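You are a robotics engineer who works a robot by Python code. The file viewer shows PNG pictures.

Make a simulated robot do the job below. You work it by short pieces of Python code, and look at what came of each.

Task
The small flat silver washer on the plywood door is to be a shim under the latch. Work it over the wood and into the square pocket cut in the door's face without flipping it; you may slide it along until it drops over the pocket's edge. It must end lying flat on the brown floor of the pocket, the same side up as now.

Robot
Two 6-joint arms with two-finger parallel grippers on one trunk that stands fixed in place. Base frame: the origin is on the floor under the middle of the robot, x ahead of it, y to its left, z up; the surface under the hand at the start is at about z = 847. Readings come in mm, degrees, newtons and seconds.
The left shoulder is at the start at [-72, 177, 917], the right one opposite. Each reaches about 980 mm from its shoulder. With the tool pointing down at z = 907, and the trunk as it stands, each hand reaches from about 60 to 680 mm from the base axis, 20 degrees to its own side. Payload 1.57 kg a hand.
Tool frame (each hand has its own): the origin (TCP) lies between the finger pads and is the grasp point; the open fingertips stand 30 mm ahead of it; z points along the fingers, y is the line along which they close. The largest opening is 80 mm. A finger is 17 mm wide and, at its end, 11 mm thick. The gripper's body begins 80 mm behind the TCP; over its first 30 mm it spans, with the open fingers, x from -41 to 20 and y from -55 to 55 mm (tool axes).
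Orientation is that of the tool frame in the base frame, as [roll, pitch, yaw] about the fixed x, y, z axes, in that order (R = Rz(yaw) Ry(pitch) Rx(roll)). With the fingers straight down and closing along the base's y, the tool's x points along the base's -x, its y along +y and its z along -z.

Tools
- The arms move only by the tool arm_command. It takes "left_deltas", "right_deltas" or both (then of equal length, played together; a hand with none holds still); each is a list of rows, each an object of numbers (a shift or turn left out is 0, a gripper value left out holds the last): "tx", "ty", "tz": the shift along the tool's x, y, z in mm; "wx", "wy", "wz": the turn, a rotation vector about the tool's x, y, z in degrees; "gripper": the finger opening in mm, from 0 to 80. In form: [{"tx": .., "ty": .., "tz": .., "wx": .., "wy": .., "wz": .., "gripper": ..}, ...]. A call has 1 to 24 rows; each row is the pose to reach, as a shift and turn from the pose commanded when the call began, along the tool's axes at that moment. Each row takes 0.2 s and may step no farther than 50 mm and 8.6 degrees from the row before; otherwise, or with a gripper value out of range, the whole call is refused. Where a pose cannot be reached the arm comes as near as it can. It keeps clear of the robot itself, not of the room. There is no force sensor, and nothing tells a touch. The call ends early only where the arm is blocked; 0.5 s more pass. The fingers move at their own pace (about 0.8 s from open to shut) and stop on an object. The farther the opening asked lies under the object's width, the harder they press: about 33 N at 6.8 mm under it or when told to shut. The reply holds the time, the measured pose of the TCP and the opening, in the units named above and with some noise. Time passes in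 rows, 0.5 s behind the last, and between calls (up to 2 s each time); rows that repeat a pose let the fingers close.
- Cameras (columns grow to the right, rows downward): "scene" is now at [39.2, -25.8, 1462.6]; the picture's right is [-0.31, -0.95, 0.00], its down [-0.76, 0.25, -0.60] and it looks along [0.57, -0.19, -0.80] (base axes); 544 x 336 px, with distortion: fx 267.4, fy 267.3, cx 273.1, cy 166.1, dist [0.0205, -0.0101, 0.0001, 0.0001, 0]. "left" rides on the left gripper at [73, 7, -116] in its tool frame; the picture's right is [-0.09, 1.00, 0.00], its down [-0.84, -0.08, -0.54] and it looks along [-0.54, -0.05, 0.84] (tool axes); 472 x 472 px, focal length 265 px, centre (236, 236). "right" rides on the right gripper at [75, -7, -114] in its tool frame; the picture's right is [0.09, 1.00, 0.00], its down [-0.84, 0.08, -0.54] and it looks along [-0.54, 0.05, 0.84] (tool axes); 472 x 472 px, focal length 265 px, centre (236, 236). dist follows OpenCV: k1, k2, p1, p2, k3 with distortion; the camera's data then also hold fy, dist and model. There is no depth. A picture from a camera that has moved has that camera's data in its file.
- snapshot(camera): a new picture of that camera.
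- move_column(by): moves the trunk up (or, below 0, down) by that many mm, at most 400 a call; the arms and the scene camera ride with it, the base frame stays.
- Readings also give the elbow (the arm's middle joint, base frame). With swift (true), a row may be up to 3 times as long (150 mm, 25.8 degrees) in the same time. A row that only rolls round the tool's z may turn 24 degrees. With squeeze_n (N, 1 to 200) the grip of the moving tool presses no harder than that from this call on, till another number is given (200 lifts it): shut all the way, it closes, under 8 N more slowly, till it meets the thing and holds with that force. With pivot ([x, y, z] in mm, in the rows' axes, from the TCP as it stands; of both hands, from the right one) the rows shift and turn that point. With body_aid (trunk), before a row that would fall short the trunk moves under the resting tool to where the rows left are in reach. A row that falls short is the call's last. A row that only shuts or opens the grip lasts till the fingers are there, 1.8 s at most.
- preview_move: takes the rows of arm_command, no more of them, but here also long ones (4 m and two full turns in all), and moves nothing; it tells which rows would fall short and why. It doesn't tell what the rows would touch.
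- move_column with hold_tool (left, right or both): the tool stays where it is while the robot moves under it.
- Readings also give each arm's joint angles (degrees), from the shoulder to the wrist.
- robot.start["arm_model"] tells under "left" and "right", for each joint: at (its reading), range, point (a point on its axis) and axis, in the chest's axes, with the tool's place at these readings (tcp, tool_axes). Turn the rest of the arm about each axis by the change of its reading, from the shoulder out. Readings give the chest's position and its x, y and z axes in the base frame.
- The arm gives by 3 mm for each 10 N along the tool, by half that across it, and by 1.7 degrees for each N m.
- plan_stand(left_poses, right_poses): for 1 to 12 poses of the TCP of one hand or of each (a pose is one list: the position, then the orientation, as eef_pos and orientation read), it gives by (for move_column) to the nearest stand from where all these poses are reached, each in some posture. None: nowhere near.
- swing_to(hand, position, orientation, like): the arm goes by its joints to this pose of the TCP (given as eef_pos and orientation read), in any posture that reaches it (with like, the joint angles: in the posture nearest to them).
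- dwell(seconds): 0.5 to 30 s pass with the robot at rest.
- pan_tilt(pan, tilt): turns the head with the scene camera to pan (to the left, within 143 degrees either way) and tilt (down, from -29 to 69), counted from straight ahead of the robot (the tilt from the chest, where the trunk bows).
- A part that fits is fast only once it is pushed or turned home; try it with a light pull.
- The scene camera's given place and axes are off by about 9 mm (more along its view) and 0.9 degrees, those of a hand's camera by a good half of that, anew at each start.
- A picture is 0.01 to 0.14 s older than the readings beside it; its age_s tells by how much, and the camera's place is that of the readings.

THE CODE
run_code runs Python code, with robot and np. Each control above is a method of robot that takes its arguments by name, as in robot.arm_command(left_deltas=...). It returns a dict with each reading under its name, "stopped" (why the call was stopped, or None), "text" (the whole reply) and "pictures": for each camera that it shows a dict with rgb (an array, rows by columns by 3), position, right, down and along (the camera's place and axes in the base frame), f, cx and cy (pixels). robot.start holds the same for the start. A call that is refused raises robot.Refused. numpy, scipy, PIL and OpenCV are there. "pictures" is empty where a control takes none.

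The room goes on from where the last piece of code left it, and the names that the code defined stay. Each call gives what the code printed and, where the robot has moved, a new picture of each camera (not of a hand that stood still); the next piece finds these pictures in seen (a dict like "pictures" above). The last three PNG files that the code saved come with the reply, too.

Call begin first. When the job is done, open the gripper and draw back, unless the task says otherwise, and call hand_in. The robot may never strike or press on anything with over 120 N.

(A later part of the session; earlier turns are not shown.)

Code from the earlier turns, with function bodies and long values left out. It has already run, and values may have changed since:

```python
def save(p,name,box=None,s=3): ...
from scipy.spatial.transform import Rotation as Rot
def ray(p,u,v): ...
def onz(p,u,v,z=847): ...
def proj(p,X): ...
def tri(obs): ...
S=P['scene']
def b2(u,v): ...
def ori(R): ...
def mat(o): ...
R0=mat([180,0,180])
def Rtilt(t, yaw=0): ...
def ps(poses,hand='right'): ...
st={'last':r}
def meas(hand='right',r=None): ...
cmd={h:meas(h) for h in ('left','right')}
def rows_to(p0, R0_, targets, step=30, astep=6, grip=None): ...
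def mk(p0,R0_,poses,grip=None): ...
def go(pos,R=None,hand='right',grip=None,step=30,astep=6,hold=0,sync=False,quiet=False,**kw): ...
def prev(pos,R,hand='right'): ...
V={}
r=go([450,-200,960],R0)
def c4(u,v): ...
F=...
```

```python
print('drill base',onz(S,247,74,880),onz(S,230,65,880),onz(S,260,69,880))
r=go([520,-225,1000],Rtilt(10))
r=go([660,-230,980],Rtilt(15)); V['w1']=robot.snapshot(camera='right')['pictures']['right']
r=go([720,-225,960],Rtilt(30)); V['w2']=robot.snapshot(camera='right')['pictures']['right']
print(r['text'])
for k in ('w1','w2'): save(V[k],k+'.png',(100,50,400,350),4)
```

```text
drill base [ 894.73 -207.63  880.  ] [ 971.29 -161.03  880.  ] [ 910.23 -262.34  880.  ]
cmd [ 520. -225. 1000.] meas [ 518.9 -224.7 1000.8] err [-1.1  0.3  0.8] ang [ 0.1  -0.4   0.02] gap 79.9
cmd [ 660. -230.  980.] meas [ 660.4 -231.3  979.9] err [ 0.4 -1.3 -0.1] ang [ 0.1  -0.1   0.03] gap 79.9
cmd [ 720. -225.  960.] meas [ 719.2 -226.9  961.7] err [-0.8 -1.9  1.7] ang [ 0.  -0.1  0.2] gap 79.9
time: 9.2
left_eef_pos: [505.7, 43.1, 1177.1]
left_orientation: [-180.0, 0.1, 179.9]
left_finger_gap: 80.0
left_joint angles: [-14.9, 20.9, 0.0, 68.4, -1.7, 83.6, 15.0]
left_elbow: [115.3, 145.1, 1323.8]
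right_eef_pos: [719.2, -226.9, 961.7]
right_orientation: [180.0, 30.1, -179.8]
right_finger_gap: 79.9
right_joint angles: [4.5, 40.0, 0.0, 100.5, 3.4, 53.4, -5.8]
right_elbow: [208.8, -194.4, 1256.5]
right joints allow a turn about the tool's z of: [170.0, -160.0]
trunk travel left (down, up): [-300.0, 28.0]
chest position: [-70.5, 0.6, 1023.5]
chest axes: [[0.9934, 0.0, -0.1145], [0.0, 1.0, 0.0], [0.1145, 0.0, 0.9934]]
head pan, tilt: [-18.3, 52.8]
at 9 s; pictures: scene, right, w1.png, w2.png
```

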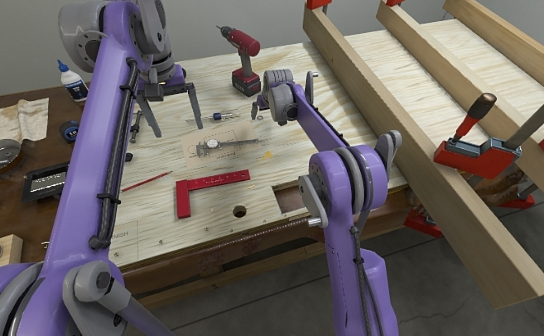

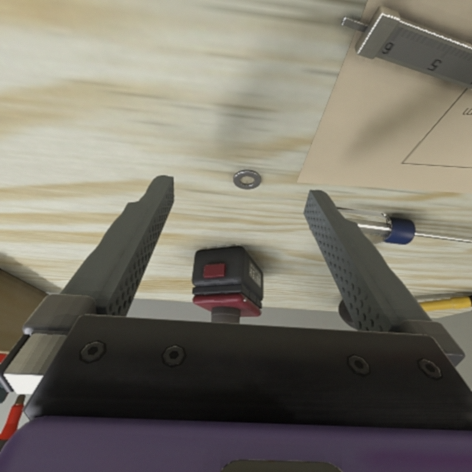

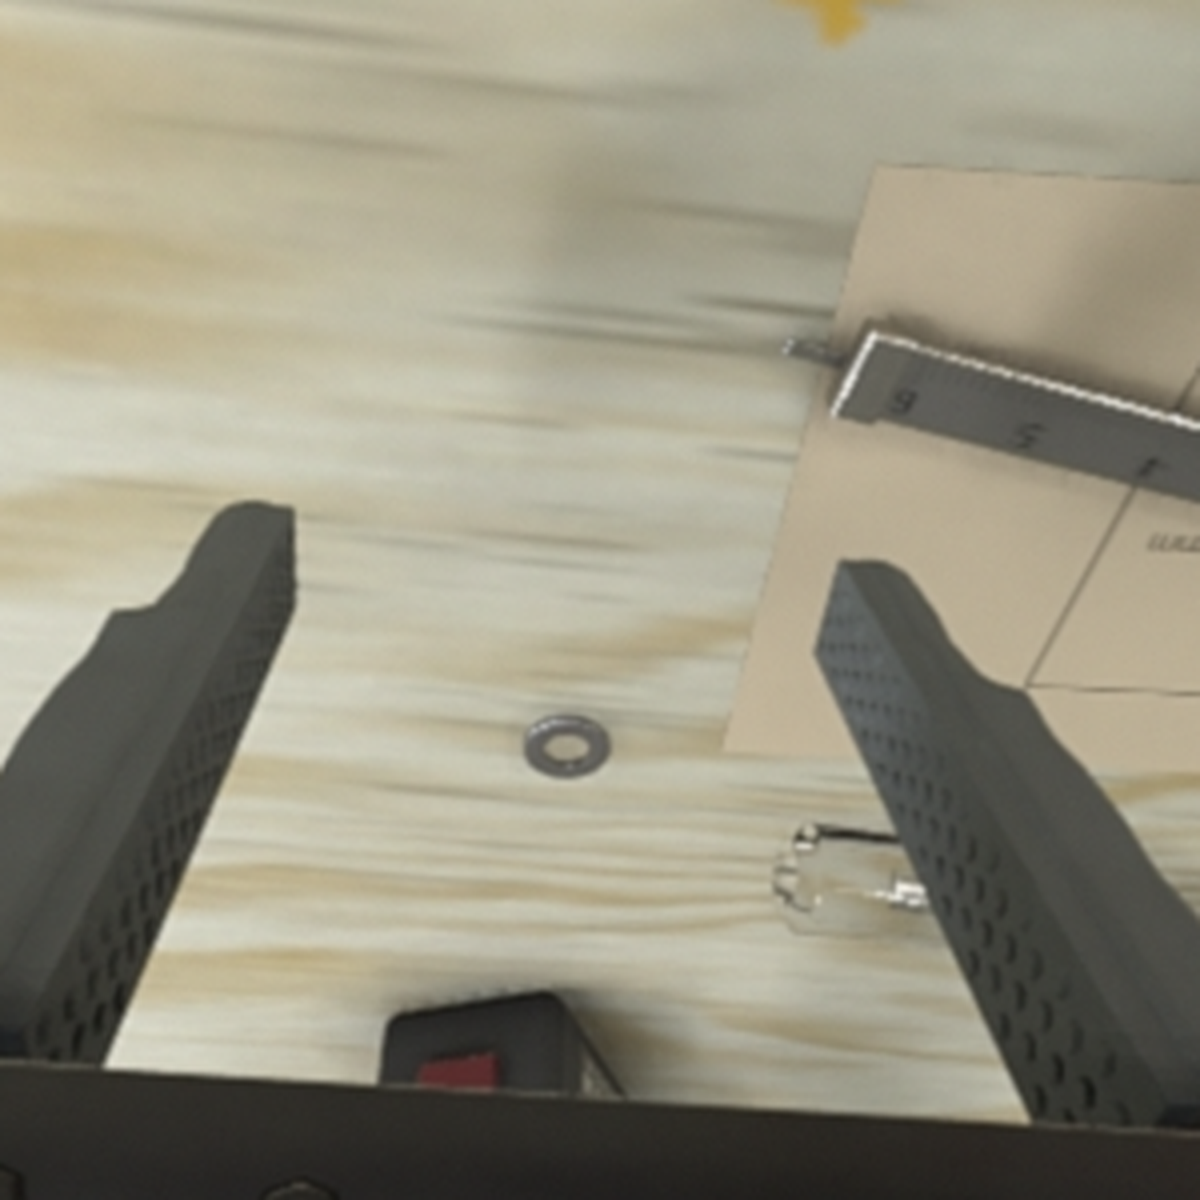

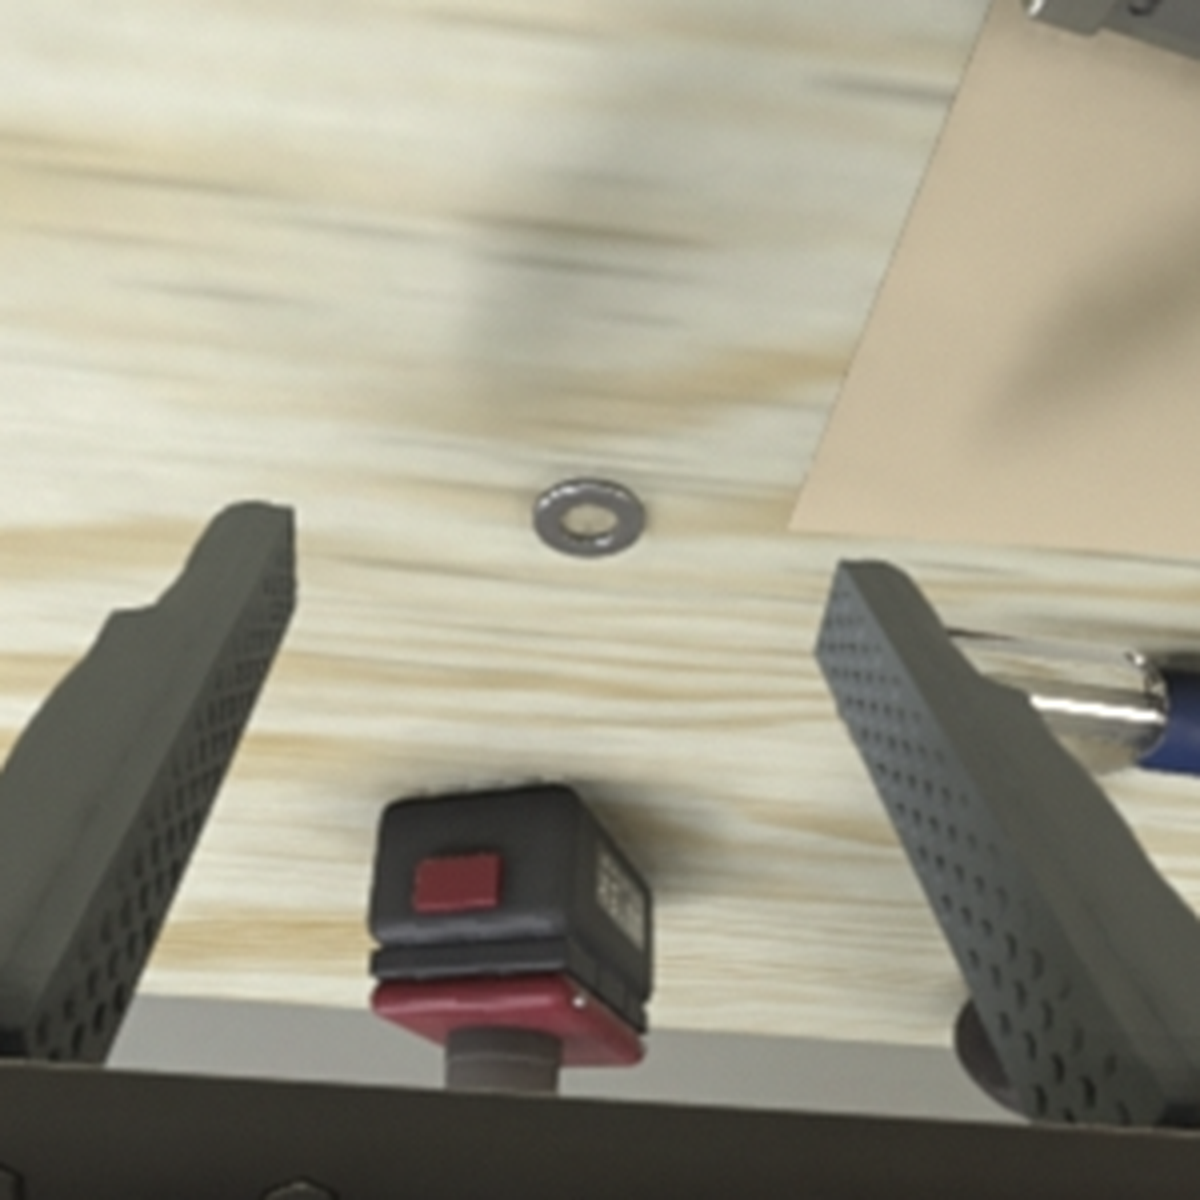

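```python
def d4(u,v): return (100+u/4-0.5,50+v/4-0.5)
print('washer tri',tri([(V['w1'],*d4(567,747)),(V['w2'],*d4(590,519))]))
print('paper corner',tri([(V['w1'],*d4(724,751)),(V['w2'],*d4(788,528))]))
for k,l in (('w1',[(567,747),(523,746),(612,746),(567,713),(567,778),(545,747),(589,747)]),('w2',[(590,519),(532,516),(648,518),(590,477),(590,558),(561,519),(618,519)])):
    print(k,[onz(V[k],*d4(*uv),881) for uv in l])
print('caliper rod',onz(V['w1'],*d4(783,347),882),'paper',onz(V['w1'],*d4(877,165),880),'screwdriver',onz(V['w1'],*d4(772,880),892),'drill',onz(V['w2'],*d4(570,785),880),onz(V['w2'],*d4(385,802),880))
p,Rm=meas()
c=V['w2']
CT=dict(position=Rm.T@(c['position']-p),right=Rm.T@c['right'],down=Rm.T@c['down'],along=Rm.T@c['along'],f=265.,cx=236.,cy=236.)
print(CT)
for uv in [(293,508),(296,600),(841,561),(815,652)]:
    print(onz(CT,*d4(*uv),30))
```

```text
washer tri [ 762.42 -218.57  885.67]
paper corner [ 756.61 -179.59  888.22]
w1 [array([ 767.69, -219.08,  881.  ]), array([ 768.63, -230.8 ,  881.  ]), array([ 765.93, -207.2 ,  881.  ]), array([ 754.66, -220.43,  881.  ]), array([ 780.4 , -217.76,  881.  ]), array([ 768.36, -224.92,  881.  ]), array([ 767.02, -213.24,  881.  ])]
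w2 [array([ 767.99, -217.02,  881.  ]), array([ 768.7 , -228.89,  881.  ]), array([ 766.04, -205.37,  881.  ]), array([ 755.49, -218.52,  881.  ]), array([ 780.87, -215.48,  881.  ]), array([ 768.81, -222.91,  881.  ]), array([ 767.2 , -211.36,  881.  ])]
caliper rod [ 651.21 -190.67  882.  ] paper [ 619.47 -182.76  880.  ] screwdriver [ 806.11 -155.2   892.  ] drill [ 898.44 -207.81  880.  ] [ 922.85 -267.17  880.  ]
{'position': array([  75.74,   -6.17, -113.26]), 'right': array([0.09, 1.  , 0.  ]), 'down': array([-0.84,  0.08, -0.54]), 'along': array([-0.54,  0.05,  0.84]), 'f': 265.0, 'cx': 236.0, 'cy': 236.0}
[ 20.02 -36.95  30.  ]
[  5.82 -37.04  30.  ]
[19.26 41.62 30.  ]
[ 4.37 41.26 30.  ]
at 9 s; pictures: none, as the robot has not moved
```

```python
RT=Rtilt(32)
prev([790,-218,912],RT)
r=go([745,-262,940],RT,grip=12,hold=3)
log=[]
for z in np.arange(930,905,-1.5):
    r=go([745,-262,z],RT,quiet=True)
    p,Rm=meas(); e=p-cmd['right'][0]
    log.append((z,*p)); print(z,p,e,ori(Rm)[1].round(2))
    if len(log)>2 and e[2]-(log[1][3]-log[1][0])>2.5: break
save(robot.snapshot(camera='right')['pictures']['right'],'a.png',(160,110,320,270),6)
```

```text
every row is in reach
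cmd [ 745. -262.  940.] meas [ 744.5 -264.5  940.3] err [-0.5 -2.5  0.3] ang [ 0.08 -0.4   0.15] gap 12.2
930.0 [ 743.  -263.7  931.1] [-2.  -1.7  1.1] 32.4
928.5 [ 743.3 -264.1  929.6] [-1.7 -2.1  1.1] 32.4
927.0 [ 743.7 -263.7  929.2] [-1.3 -1.7  2.2] 32.4
925.5 [ 743.7 -263.1  926.4] [-1.3 -1.1  0.9] 32.4
924.0 [ 744.8 -263.7  925.1] [-0.2 -1.7  1.1] 32.4
922.5 [ 745.1 -262.6  924.9] [ 0.1 -0.6  2.4] 32.4
921.0 [ 745.4 -262.9  922.5] [ 0.4 -0.9  1.5] 32.4
919.5 [ 744.7 -262.3  920.9] [-0.3 -0.3  1.4] 32.4
918.0 [ 743.9 -262.8  919.3] [-1.1 -0.8  1.3] 32.4
916.5 [ 744.4 -263.   918.3] [-0.6 -1.   1.8] 32.4
915.0 [ 744.7 -263.3  916.2] [-0.3 -1.3  1.2] 32.4
913.5 [ 745.4 -263.   915.7] [ 0.4 -1.   2.2] 32.4
912.0 [ 745.3 -263.1  915.5] [ 0.3 -1.1  3.5] 32.4
910.5 [ 745.2 -263.1  915.4] [ 0.2 -1.1  4.9] 32.6
at 18 s; pictures: scene, right, a.png
```

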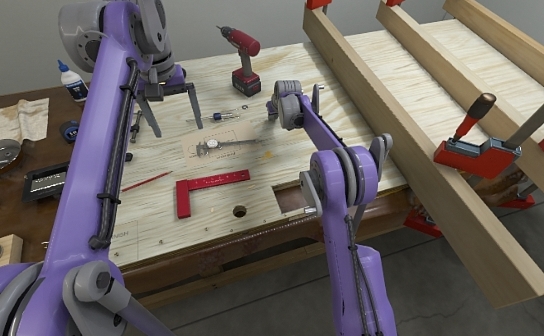

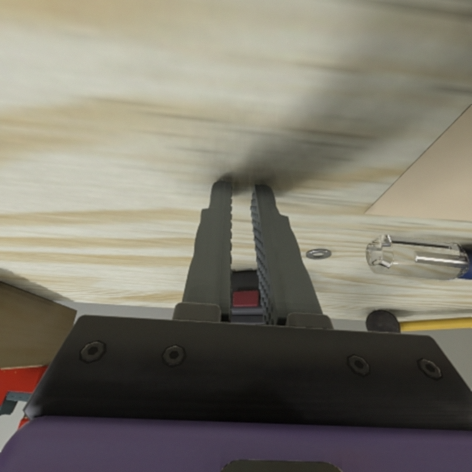

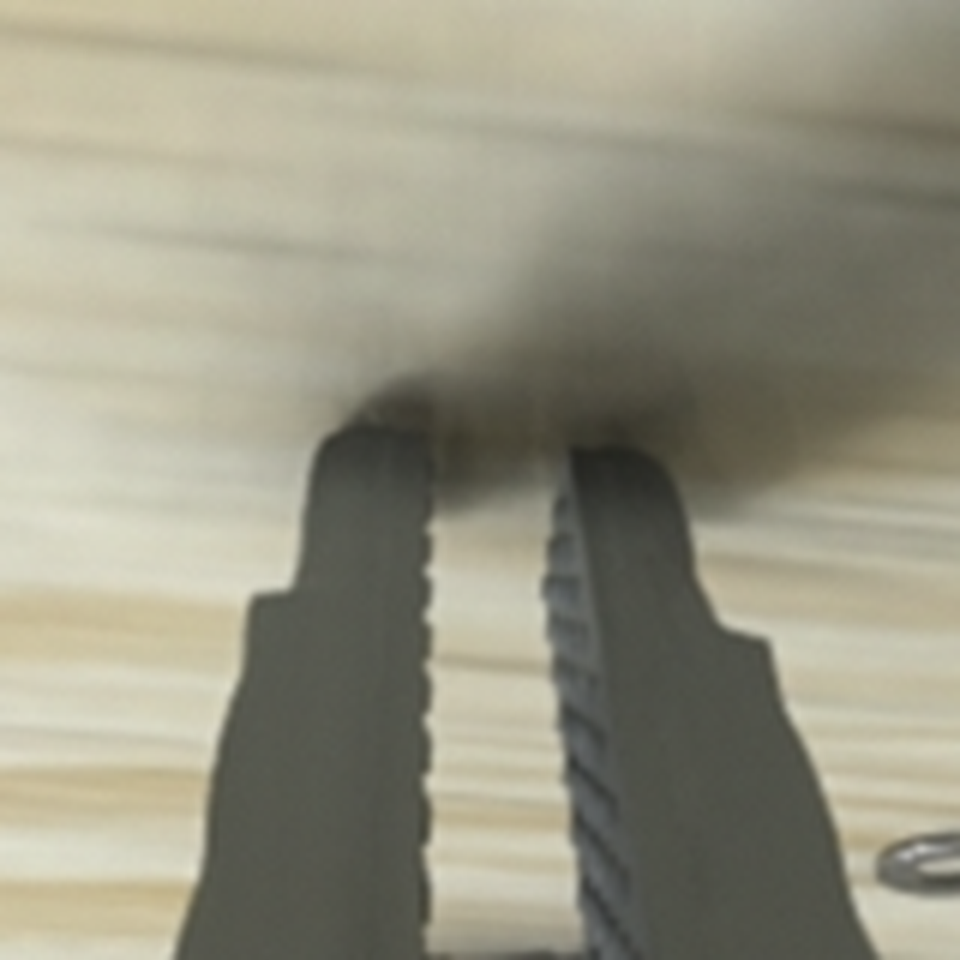

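```python
V['t1']=seen['right']
c=V['t1']
def e6(u,v): return (160+u/6-0.5,110+v/6-0.5)
p,Rm=meas(); print(p)
for zw in (880,883,886):
    a=onz(c,*e6(430,430),zw);b=onz(c,*e6(572,448),zw)
    w=onz(c,318.5,253.3,zw+1.2)
    print(zw,a,b,'tool',Rm.T@((a+b)/2-p),'washer',w,'rel',w-(a+b)/2, np.linalg.norm(onz(c,306,253,zw+1.2)-onz(c,331.5,253.5,zw+1.2)))
r=go([745,-262,930],RT)
r=go([778,-217,928],RT)
V['t2']=robot.snapshot(camera='right')['pictures']['right']
save(V['t2'],'a.png',(160,110,320,270),6)
```

```text
[ 745.2 -263.1  915.4]
880 [ 743.39 -267.12  880.  ] [ 744.25 -253.58  880.  ] tool [20.23  2.8  29.08] washer [ 837.38 -182.52  881.2 ] rel [93.56 77.83  1.2 ] 22.378413430984658
883 [ 739.3 -267.2  883. ] [ 740.12 -254.11  883.  ] tool [22.08  2.5  24.33] washer [ 830.05 -185.46  884.2 ] rel [90.34 75.19  1.2 ] 21.621533608065263
886 [ 735.2  -267.28  886.  ] [ 736.   -254.64  886.  ] tool [23.93  2.19 19.59] washer [ 822.72 -188.41  887.2 ] rel [87.12 72.55  1.2 ] 20.86465378514579
cmd [ 745. -262.  930.] meas [ 745.9 -262.6  932. ] err [ 0.9 -0.6  2. ] ang [-0.08 -0.3   0.05] gap 12.2
cmd [ 778. -217.  928.] meas [ 779.6 -218.1  930. ] err [ 1.6 -1.1  2. ] ang [-0.08 -0.2   0.05] gap 12.2
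at 19 s; pictures: scene, right, a.png
```

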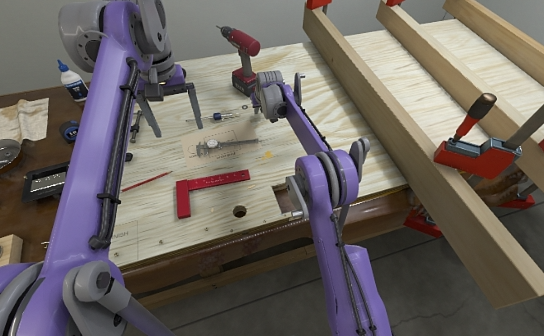

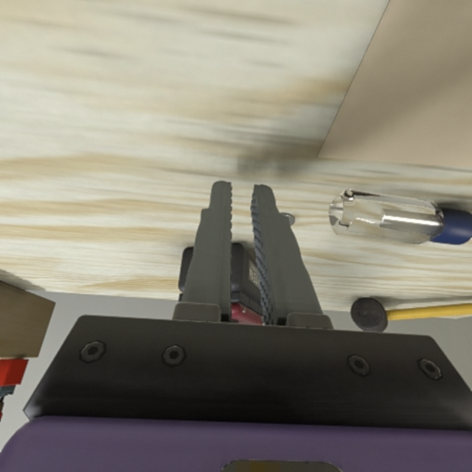

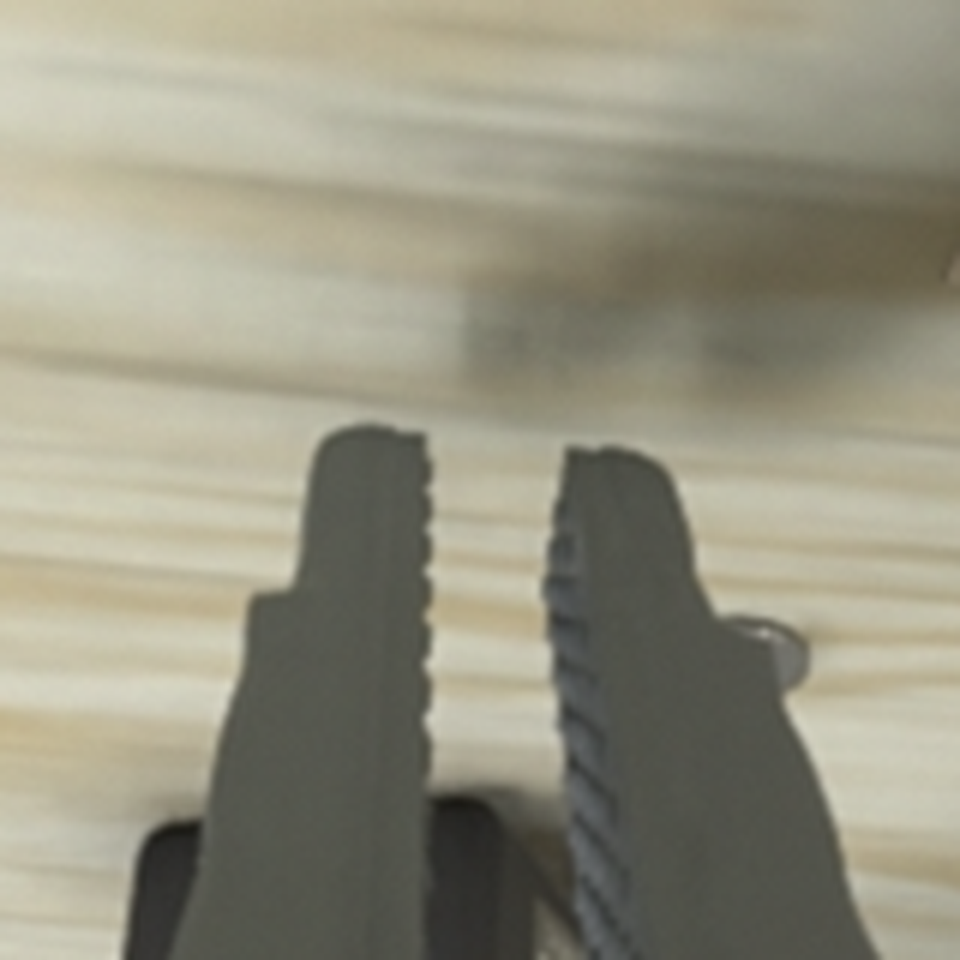

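```python
r=go([770,-215,960],RT)
r=go([770,-205,960],RT,grip=70,hold=3)
V['w3']=robot.snapshot(camera='right')['pictures']['right']
r=robot.dwell(seconds=2)
V['w4']=robot.snapshot(camera='right')['pictures']['right']
save(V['w3'],'a.png',(100,50,400,350),4)
save(V['w4'],'b.png',(100,50,400,350),4)
save(robot.snapshot(camera='scene')['pictures']['scene'],'c.png',(180,40,340,180),7)
```

```text
cmd [ 770. -215.  960.] meas [ 770.8 -215.1  961.4] err [ 0.8 -0.1  1.4] ang [-0.08 -0.2   0.05] gap 12.2
cmd [ 770. -205.  960.] meas [ 769.3 -205.7  962. ] err [-0.7 -0.7  2. ] ang [-0.08 -0.3   0.05] gap 69.6
at 23 s; pictures: scene, right, a.png, b.png, c.png
```

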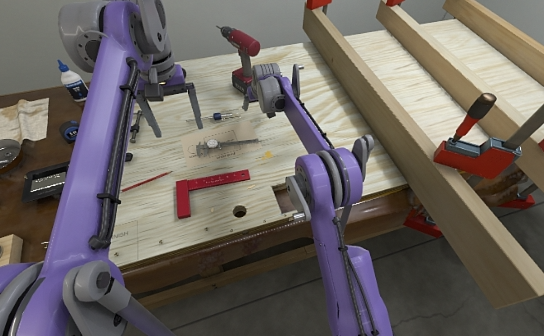

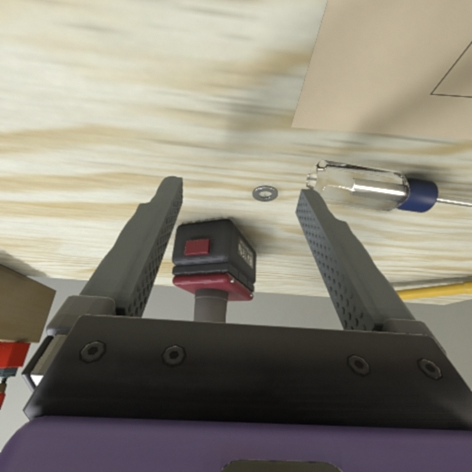

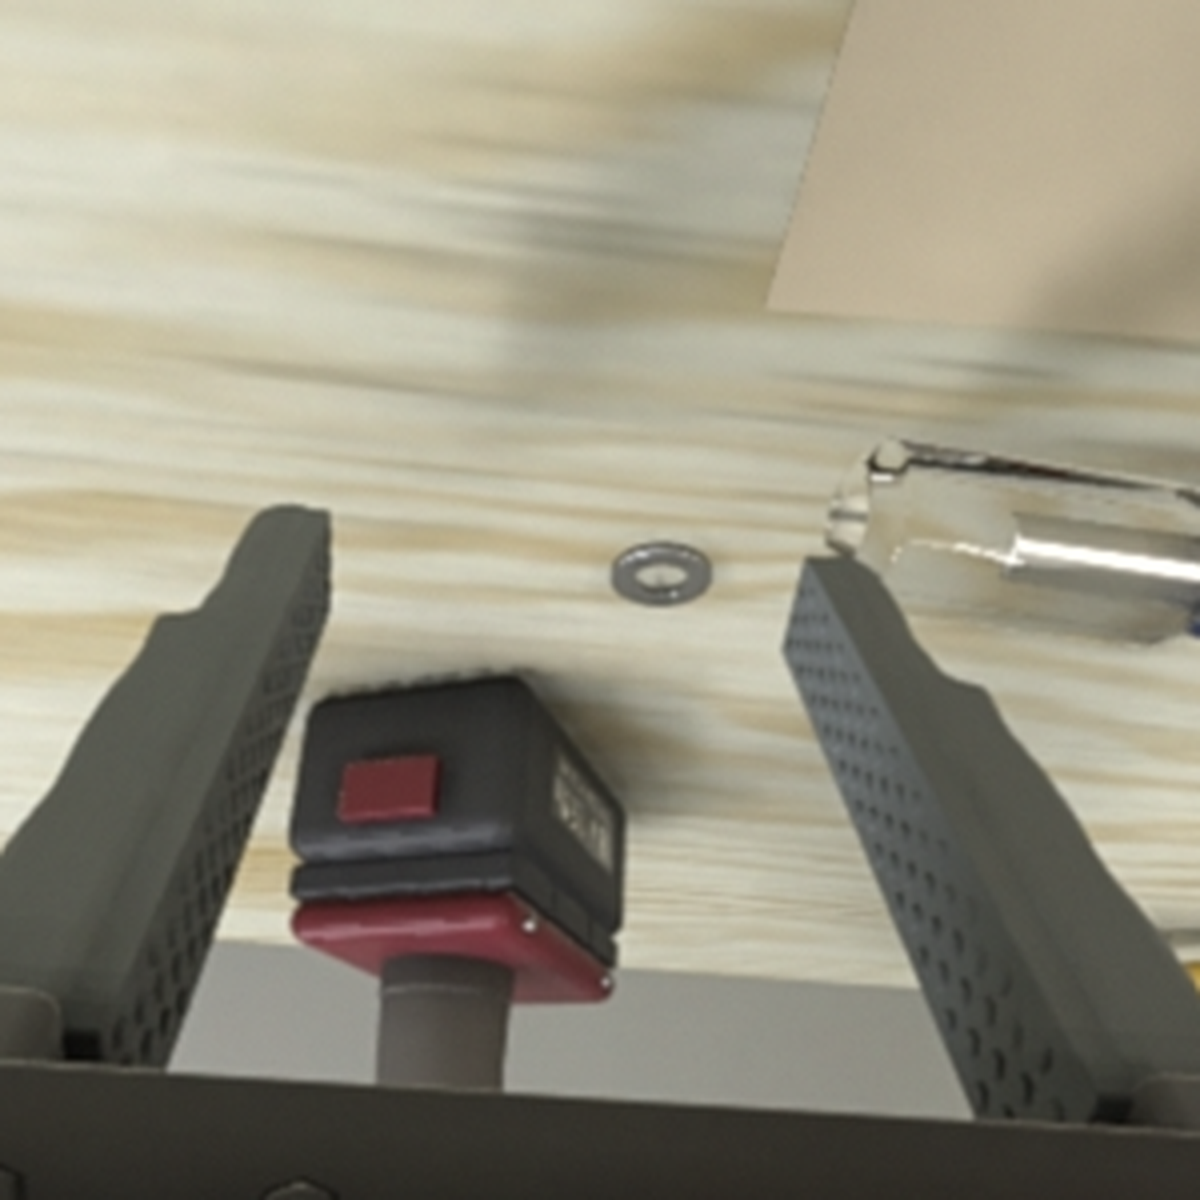

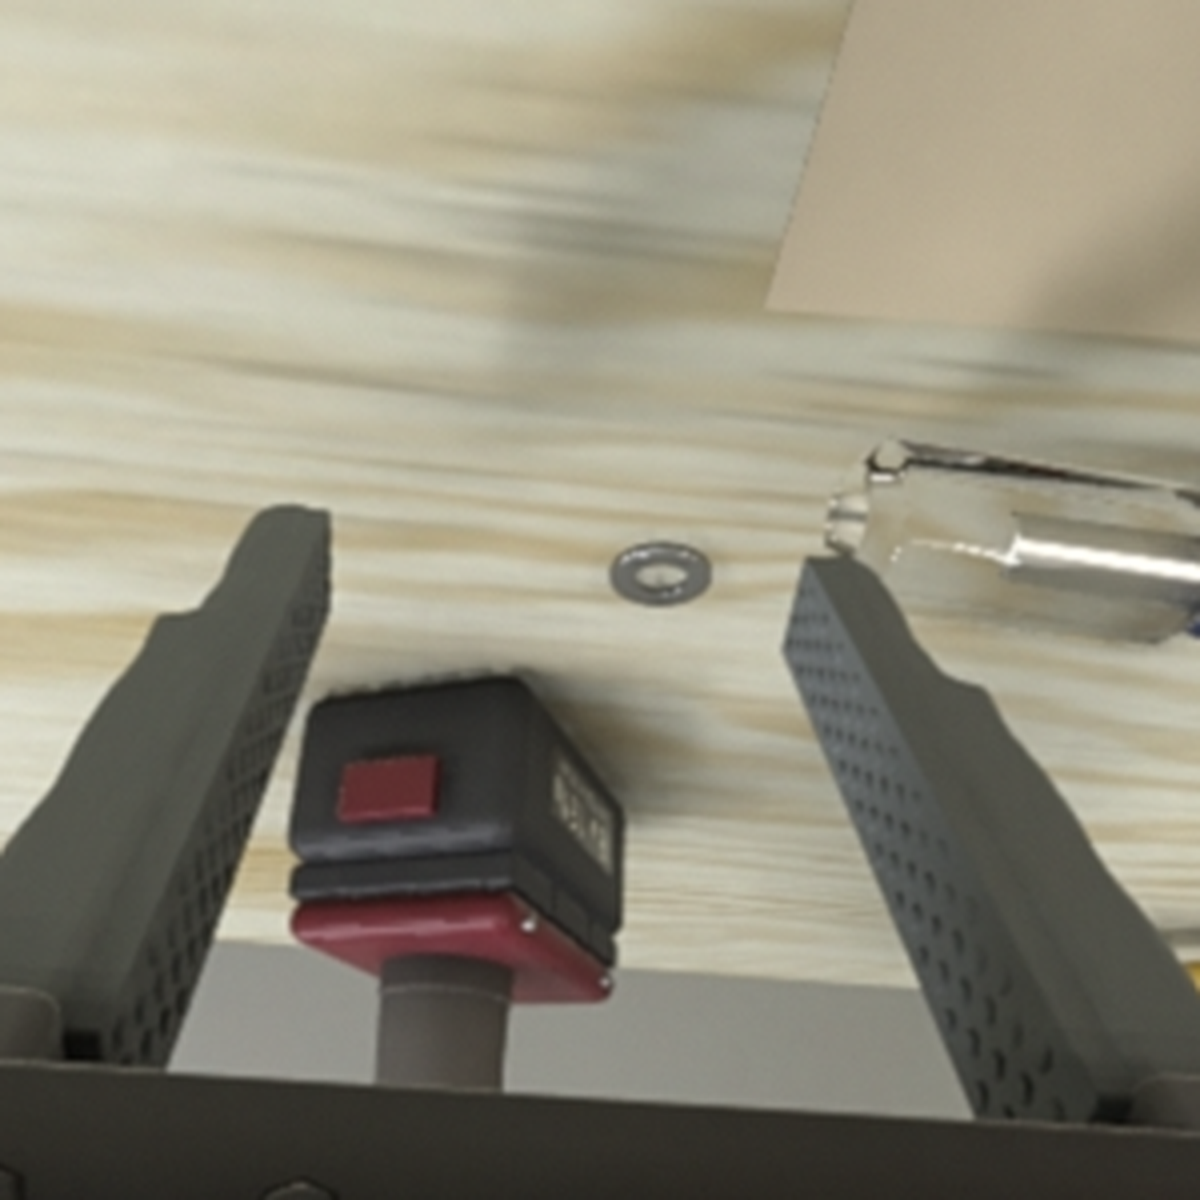

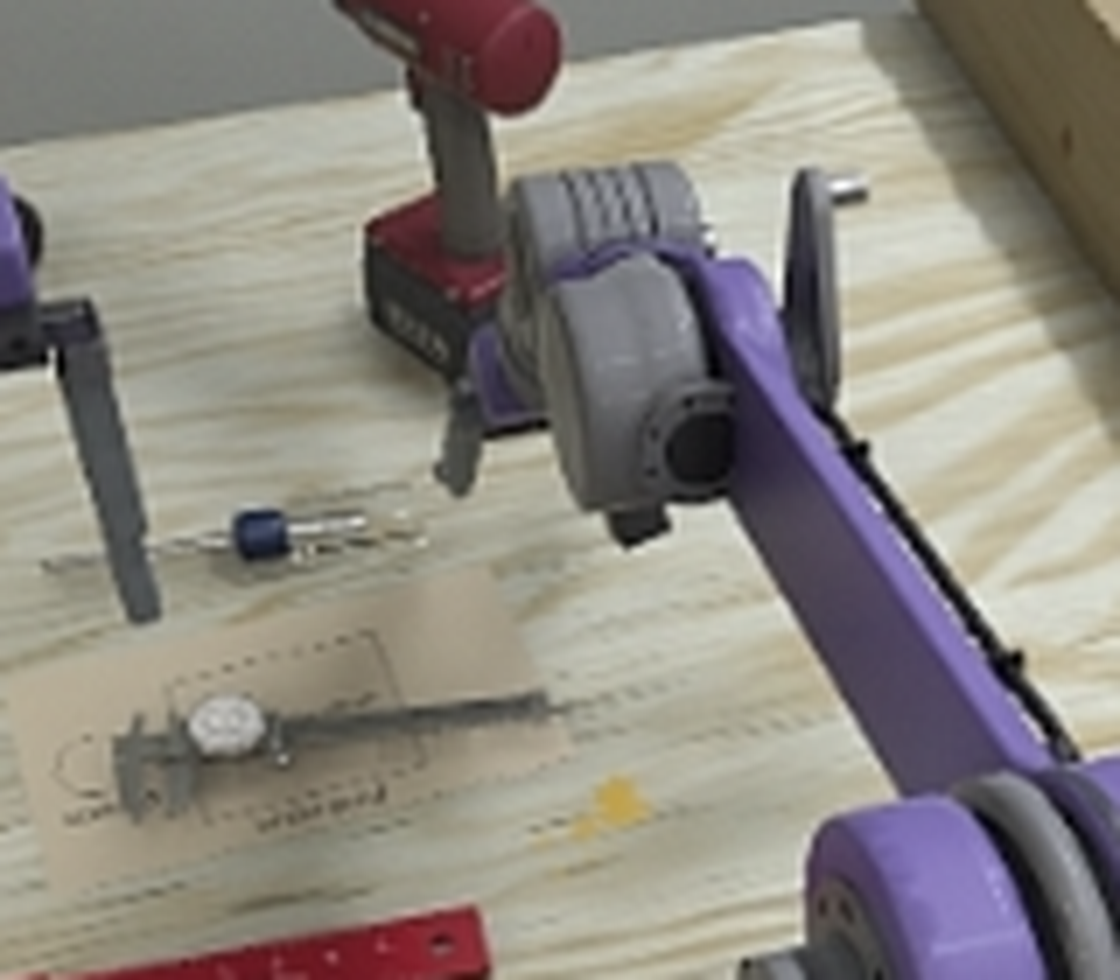

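```python
c=V['w4']
for zw in (881,884):
    print(zw,'washer',onz(c,*d4(661,574),zw+1),'dia',np.linalg.norm(onz(c,*d4(610,574),zw+1)-onz(c,*d4(712,574),zw+1)),'paper',onz(c,*d4(765,309),zw),'drill',onz(c,*d4(520,677),zw),onz(c,*d4(318,703),zw),onz(c,*d4(620,815),zw),'sd',onz(c,*d4(826,520),zw+13))
print(tri([(c,*d4(661,574)),(V['t1'],318.5,253.3)]))
print(tri([(c,*d4(765,309)),(V['w1'],*d4(724,751)),(V['w2'],*d4(788,528)),(V['t1'],364,213),(V['t2'],318,156)]))
for t in (36,40,43,46,50,55):
    R=Rtilt(t)
    print(t,[ (x,ps([[x,-187,883+30*np.cos(np.radians(t))+12*np.sin(np.radians(t)),*ori(R)]])) for x in (820,830,840,850,860)])
```

```text
881 washer [ 843.02 -178.26  882.  ] dia 22.84505421561515 paper [ 767.89 -174.63  881.  ] drill [ 898.58 -207.1   881.  ] [ 924.18 -264.62  881.  ] [ 995.26 -166.01  881.  ] sd [ 803.48 -153.96  894.  ]
884 washer [ 838.67 -179.03  885.  ] dia 22.34333267354456 paper [ 765.21 -175.47  884.  ] drill [ 893.05 -207.23  884.  ] [ 918.09 -263.5   884.  ] [ 987.62 -167.04  884.  ] sd [ 799.66 -155.38  897.  ]
[ 853.1  -176.37  874.9 ]
[ 771.57 -173.72  875.68]
36 [(820, 'by: None'), (830, 'by: None'), (840, 'by: None'), (850, 'by: None'), (860, 'by: None')]
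40 [(820, 'by: None'), (830, 'by: None'), (840, 'by: None'), (850, 'by: None'), (860, 'by: None')]
43 [(820, 'by: 0.0'), (830, 'by: None'), (840, 'by: None'), (850, 'by: None'), (860, 'by: None')]
46 [(820, 'by: 0.0'), (830, 'by: 0.0'), (840, 'by: None'), (850, 'by: None'), (860, 'by: None')]
50 [(820, 'by: 0.0'), (830, 'by: 0.0'), (840, 'by: 0.0'), (850, 'by: None'), (860, 'by: None')]
55 [(820, 'by: 0.0'), (830, 'by: 0.0'), (840, 'by: 0.0'), (850, 'by: 0.0'), (860, 'by: 0.0')]
at 23 s; pictures: scene
```

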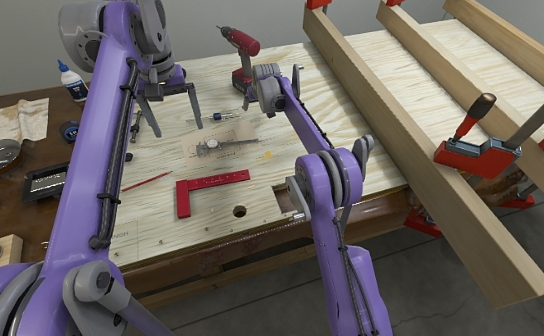

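```python
TIP=np.array([20.,2.8,29.])  # near tip edge as the hand camera sees it, tool frame
def tcp_for(tip,R): return np.array(tip,float)-R@TIP
for t in (42,45,48,50,52,55):
    R=Rtilt(t)
    pos=tcp_for([860,-180,882],R)
    print(t,pos,'cam',pos+R@np.array([75,-7,-114])); prev(pos,R)
```

```text
42 [ 855.46 -182.8   916.93] cam [ 723.44 -189.8   951.47]
every row is in reach
45 [ 853.64 -182.8   916.65] cam [ 719.99 -189.8   944.23]
every row is in reach
48 [ 851.83 -182.8   916.27] cam [ 716.93 -189.8   936.81]
every row is in reach
50 [ 850.64 -182.8   915.96] cam [ 715.1  -189.8   931.79]
every row is in reach
52 [ 849.46 -182.8   915.61] cam [ 713.45 -189.8   926.7 ]
every row is in reach
55 [ 847.72 -182.8   915.02] cam [ 711.31 -189.8   918.97]
every row is in reach
at 23 s; pictures: scene
```

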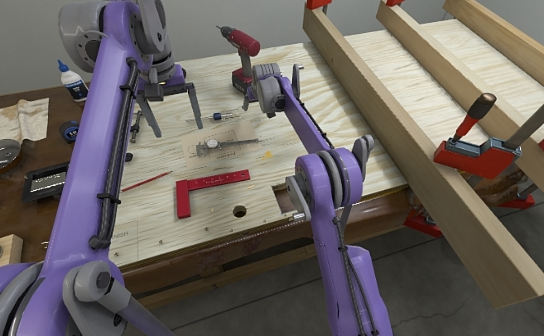

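```python
for t in (32,36,40,42):
  for x in (860,875,890):
    R=Rtilt(t)
    pos=tcp_for([x,-180,895],R)
    print(t,x,end=' '); prev(pos,R)
```

```text
32 860 right hand would fall short: row 2, 3 (row 2: the arm is stretched; short by 7.0 mm and 0.0 degrees; no clear posture reaches the last pose from here; with body_aid the robot looks for a place from which the rows are in reach)
32 875 right hand would fall short: row 2, 3 (row 2: the arm is stretched; short by 18.0 mm and 0.0 degrees; no clear posture reaches the last pose from here; with body_aid the robot looks for a place from which the rows are in reach)
32 890 right hand would fall short: row 2, 3 (row 2: the arm is stretched; short by 29.0 mm and 0.0 degrees; no clear posture reaches the last pose from here; with body_aid the robot looks for a place from which the rows are in reach)
36 860 right hand would fall short: row 3 (row 3: the arm is stretched; short by 26.0 mm and 1.0 degrees; no clear posture reaches the last pose from here; it does with the tool turned by [0.0, -30.0, 0.0] degrees about the base axes; with body_aid the robot looks for a place from which the rows are in reach)
36 875 right hand would fall short: row 2, 3 (row 2: the arm is stretched; short by 6.0 mm and 0.0 degrees; no clear posture reaches the last pose from here; with body_aid the robot looks for a place from which the rows are in reach)
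36 890 right hand would fall short: row 2, 3 (row 2: the arm is stretched; short by 18.0 mm and 1.0 degrees; no clear posture reaches the last pose from here; with body_aid the robot looks for a place from which the rows are in reach)
40 860 right hand would fall short: row 3 (row 3: the arm is stretched; short by 4.0 mm and 0.0 degrees; no clear posture reaches the last pose from here; it does with the tool turned by [0.0, -30.0, 0.0] degrees about the base axes; with body_aid the robot looks for a place from which the rows are in reach)
40 875 right hand would fall short: row 3 (row 3: the arm is stretched; short by 27.0 mm and 2.0 degrees; no clear posture reaches the last pose from here; it does with the tool turned by [0.0, -30.0, 0.0] degrees about the base axes; with body_aid the robot looks for a place from which the rows are in reach)
40 890 right hand would fall short: row 2, 3 (row 2: the arm is stretched; short by 5.0 mm and 0.0 degrees; no clear posture reaches the last pose from here; with body_aid the robot looks for a place from which the rows are in reach)
42 860 every row is in reach
42 875 right hand would fall short: row 3 (row 3: the arm is stretched; short by 16.0 mm and 1.0 degrees; no clear posture reaches the last pose from here; it does with the tool turned by [0.0, -30.0, 0.0] degrees about the base axes; with body_aid the robot looks for a place from which the rows are in reach)
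42 890 right hand would fall short: row 3 (row 3: the arm is stretched; short by 38.0 mm and 3.0 degrees; no clear posture reaches the last pose from here; with body_aid the robot looks for a place from which the rows are in reach)
at 23 s; pictures: scene
```

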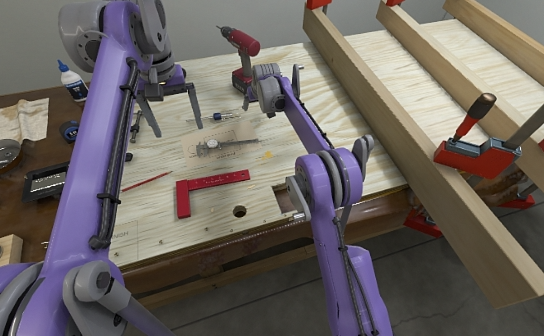

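```python
RD=Rtilt(48,15)
ud=np.array([np.cos(np.radians(15)),np.sin(np.radians(15)),0])
W=np.array([843,-178,882.])
prev(tcp_for(W+ud*22+[0,0,15],RD),RD)
r=go(tcp_for([800,-195,925],RD),RD,grip=14)
V['h0']=robot.snapshot(camera='right')['pictures']['right']
r=go(tcp_for(W+ud*18+[0,0,22],RD),RD,step=15)
V['h1']=robot.snapshot(camera='right')['pictures']['right']
print(r['text'])
save(V['h0'],'a.png',(160,110,320,270),6)
save(V['h1'],'b.png',(160,110,320,270),6)
```

```text
every row is in reach
cmd [ 792.83 -199.82  959.27] meas [ 792.9 -202.2  962.5] err [ 0.07 -2.38  3.23] ang [ 0.09 -0.6  -0.07] gap 13.9
cmd [ 853.22 -178.16  938.27] meas [ 852.8 -178.6  939.8] err [-0.42 -0.44  1.53] ang [ 0.17 -0.37 -0.03] gap 13.9
time: 25.5
left_eef_pos: [506.0, 43.1, 1177.5]
left_orientation: [-180.0, 0.1, 179.9]
left_finger_gap: 80.0
left_joint angles: [-14.9, 20.9, 0.0, 68.4, -1.7, 83.6, 15.0]
left_elbow: [115.3, 145.1, 1323.8]
right_eef_pos: [852.8, -178.6, 939.8]
right_orientation: [179.9, 48.4, -165.1]
right_finger_gap: 13.9
right_joint angles: [3.5, 63.5, 0.0, 90.6, 22.6, 38.7, -30.1]
right_elbow: [283.2, -196.7, 1137.9]
right joints allow a turn about the tool's z of: [200.0, -140.0]
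trunk travel left (down, up): [-300.0, 28.0]
chest position: [-70.6, 0.6, 1023.4]
chest axes: [[0.9934, 0.0, -0.1145], [0.0, 1.0, 0.0], [0.1145, 0.0, 0.9934]]
head pan, tilt: [-18.3, 52.8]
at 26 s; pictures: scene, right, a.png, b.png
```

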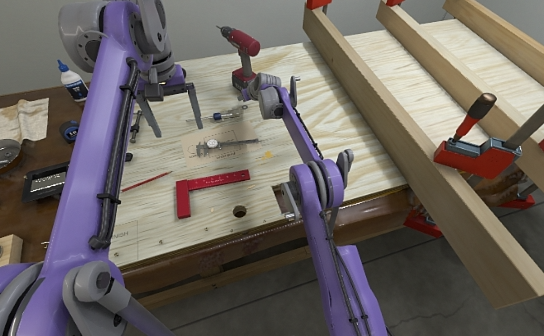

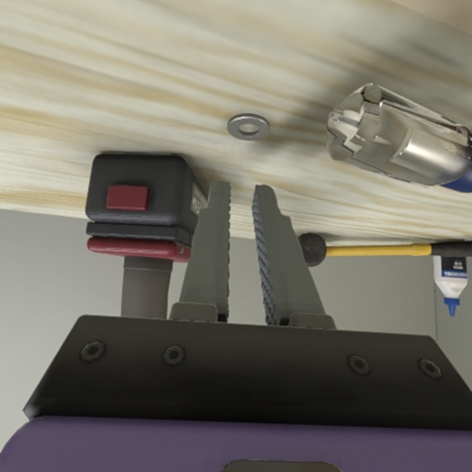

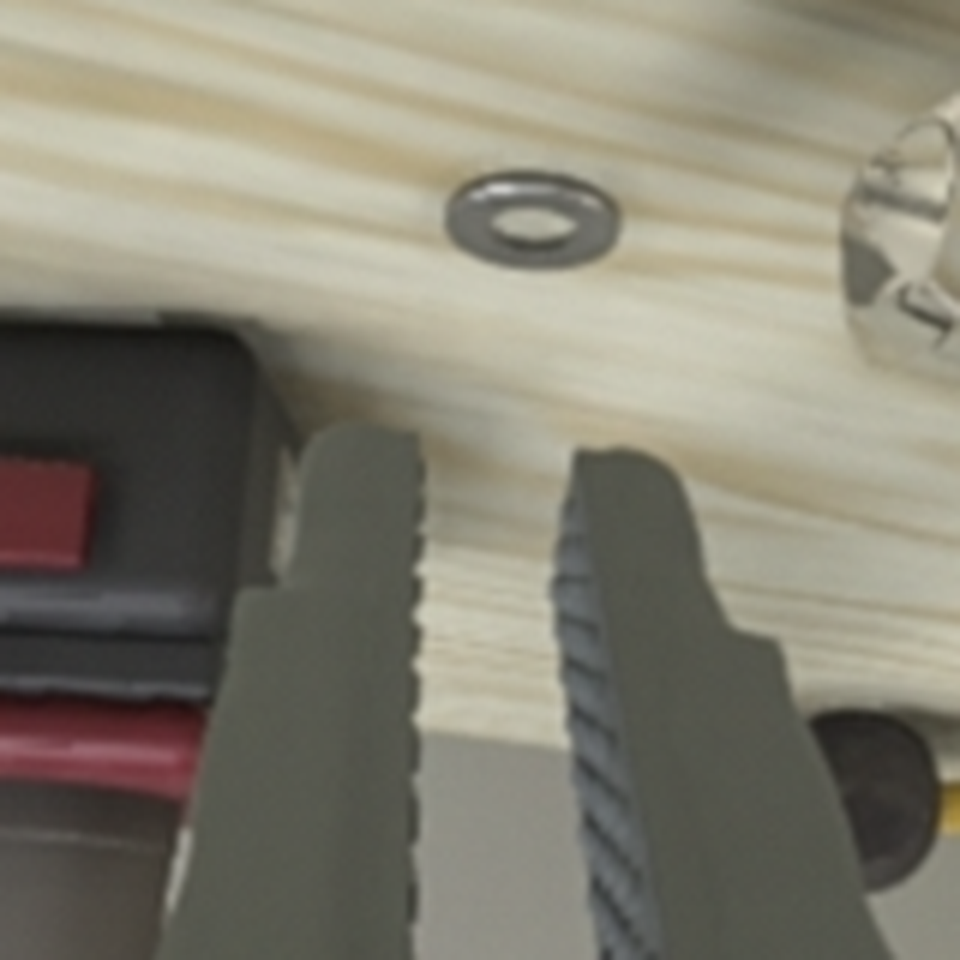

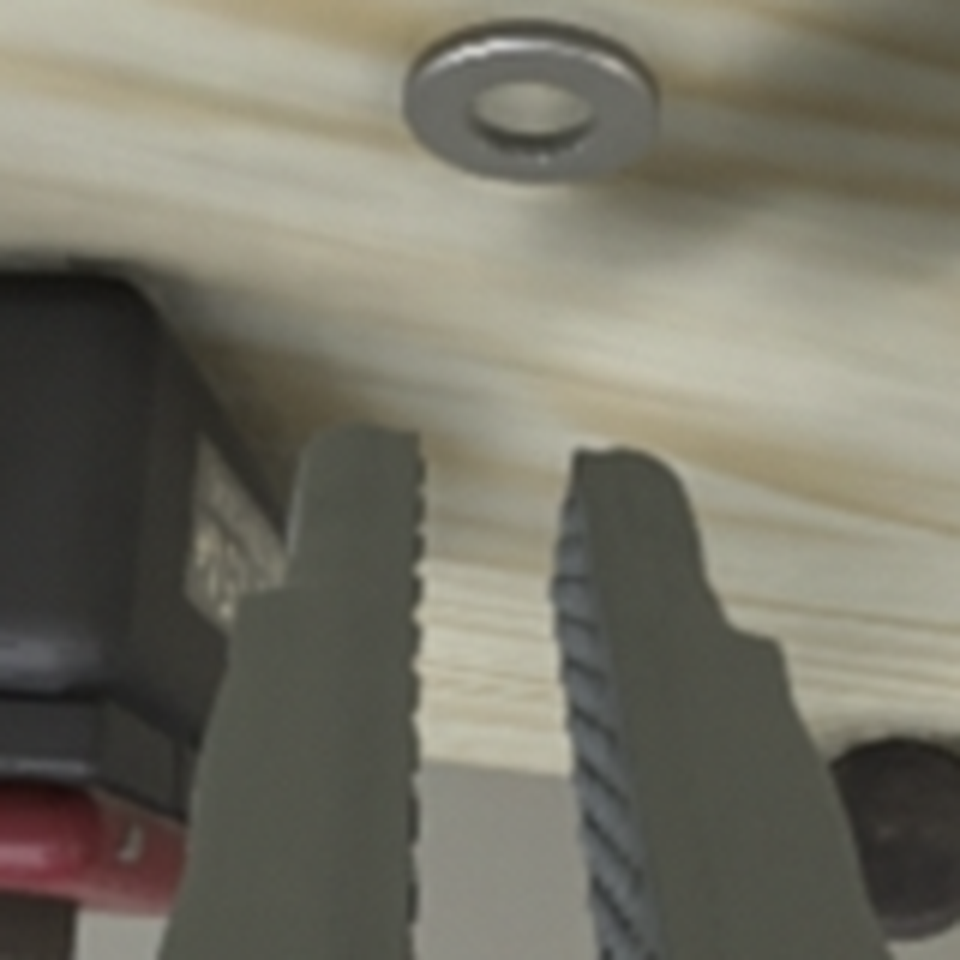

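```python
def tipm(): 
    p,Rm=meas(); return p+Rm@TIP
print('tri',tri([(V['h0'],*e6(533,219)),(V['h1'],*e6(532,100))]),tri([(V['h0'],*e6(533,219)),(V['h1'],*e6(532,100)),(V['w4'],*d4(661,574))]))
for zw in (880,882,884):
    c=V['h1']
    print(zw,onz(V['h0'],*e6(533,219),zw),onz(c,*e6(532,100),zw),'far',onz(c,*e6(532,184),zw+1),'near',onz(c,*e6(532,18),zw-1),np.linalg.norm(onz(c,*e6(403,100),zw)-onz(c,*e6(661,104),zw)),'tip',tipm())
r=go(cmd['right'][0]+[0,0,-14],RD,step=7)
V['h2']=robot.snapshot(camera='right')['pictures']['right']
print(tipm())
save(V['h2'],'b.png',(160,110,320,270),6)
```

```text
tri [ 844.77 -178.68  880.14] [ 849.11 -177.2   877.62]
880 [ 845.2 -179.   880. ] [ 844.81 -178.21  880.  ] far [ 856.42 -173.68  881.  ] near [ 835.37 -181.9   879.  ] 22.634756980130117 tip [ 860.19 -173.68  905.59]
882 [ 841.6  -180.24  882.  ] [ 841.72 -179.26  882.  ] far [ 852.99 -174.87  883.  ] near [ 832.56 -182.85  881.  ] 22.05880896536851 tip [ 860.19 -173.68  905.59]
884 [ 838.   -181.48  884.  ] [ 838.62 -180.32  884.  ] far [ 849.56 -176.05  885.  ] near [ 829.74 -183.8   883.  ] 21.482860950606913 tip [ 860.19 -173.68  905.59]
cmd [ 853.22 -178.16  924.27] meas [ 854.  -177.9  927.3] err [0.78 0.26 3.03] ang [ 0.13 -0.48 -0.2 ] gap 13.9
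[ 861.47 -173.03  893.1 ]
at 26 s; pictures: scene, right, b.png
```

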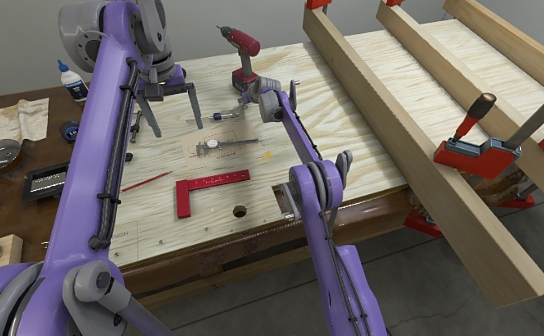

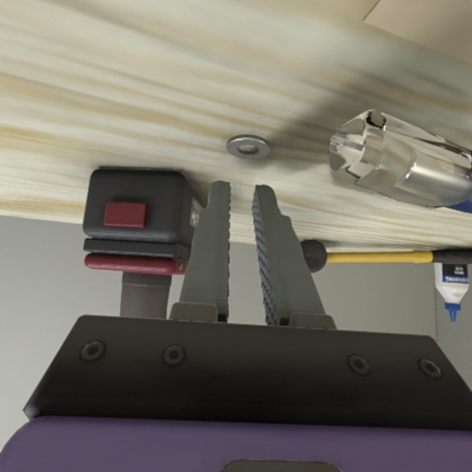

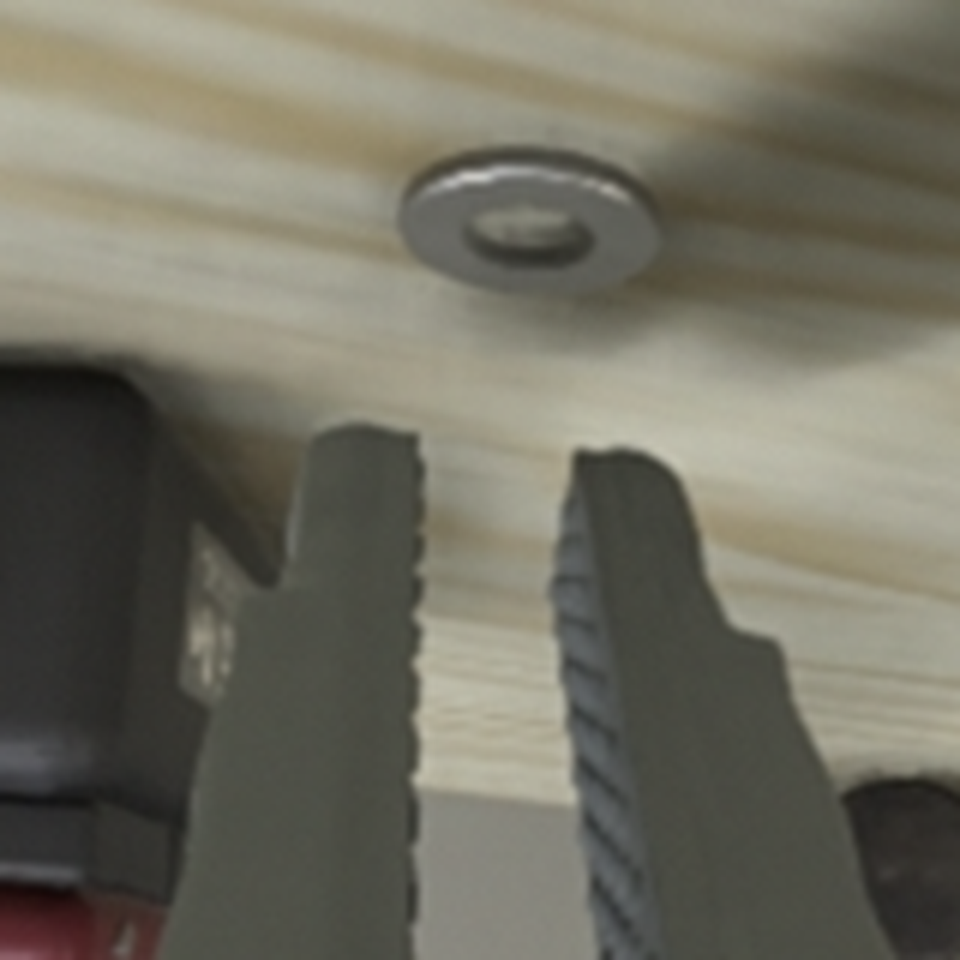

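```python
base=cmd['right'][0]+ud*3
for z in (920,917,915.5,914,912.5,911,909.5):
    r=go([base[0],base[1],z],RD,quiet=True)
    p,Rm=meas(); e=p-cmd['right'][0]
    print(z,p,e,ori(Rm).round(2),'tip',tipm())
    if e[2]>4.5: break
V['h3']=robot.snapshot(camera='right')['pictures']['right']
save(V['h3'],'b.png',(160,110,320,270),6)
```

```text
920 [ 856.1 -177.1  923.6] [-0.02  0.28  3.6 ] [ 180.    48.4 -165. ] tip [ 863.5  -172.22  889.39]
917 [ 857.4 -177.7  919.4] [ 1.28 -0.32  2.4 ] [ 180.    48.4 -165.1] tip [ 864.8  -172.83  885.19]
915.5 [ 855.9 -178.6  918.4] [-0.22 -1.22  2.9 ] [ 180.    48.4 -165. ] tip [ 863.3  -173.72  884.19]
914 [ 856.3 -177.9  916.9] [ 0.18 -0.52  2.9 ] [ 180.    48.4 -165.1] tip [ 863.7  -173.03  882.69]
912.5 [ 857.4 -176.8  913.8] [1.28 0.58 1.3 ] [ 180.    48.4 -165. ] tip [ 864.8  -171.92  879.59]
911 [ 857.3 -177.6  914.4] [ 1.18 -0.22  3.4 ] [ 180.    48.4 -165. ] tip [ 864.7  -172.72  880.19]
909.5 [ 856.7 -177.9  910.6] [ 0.58 -0.52  1.1 ] [ 180.    48.4 -165. ] tip [ 864.1  -173.02  876.39]
at 30 s; pictures: scene, right, b.png
```

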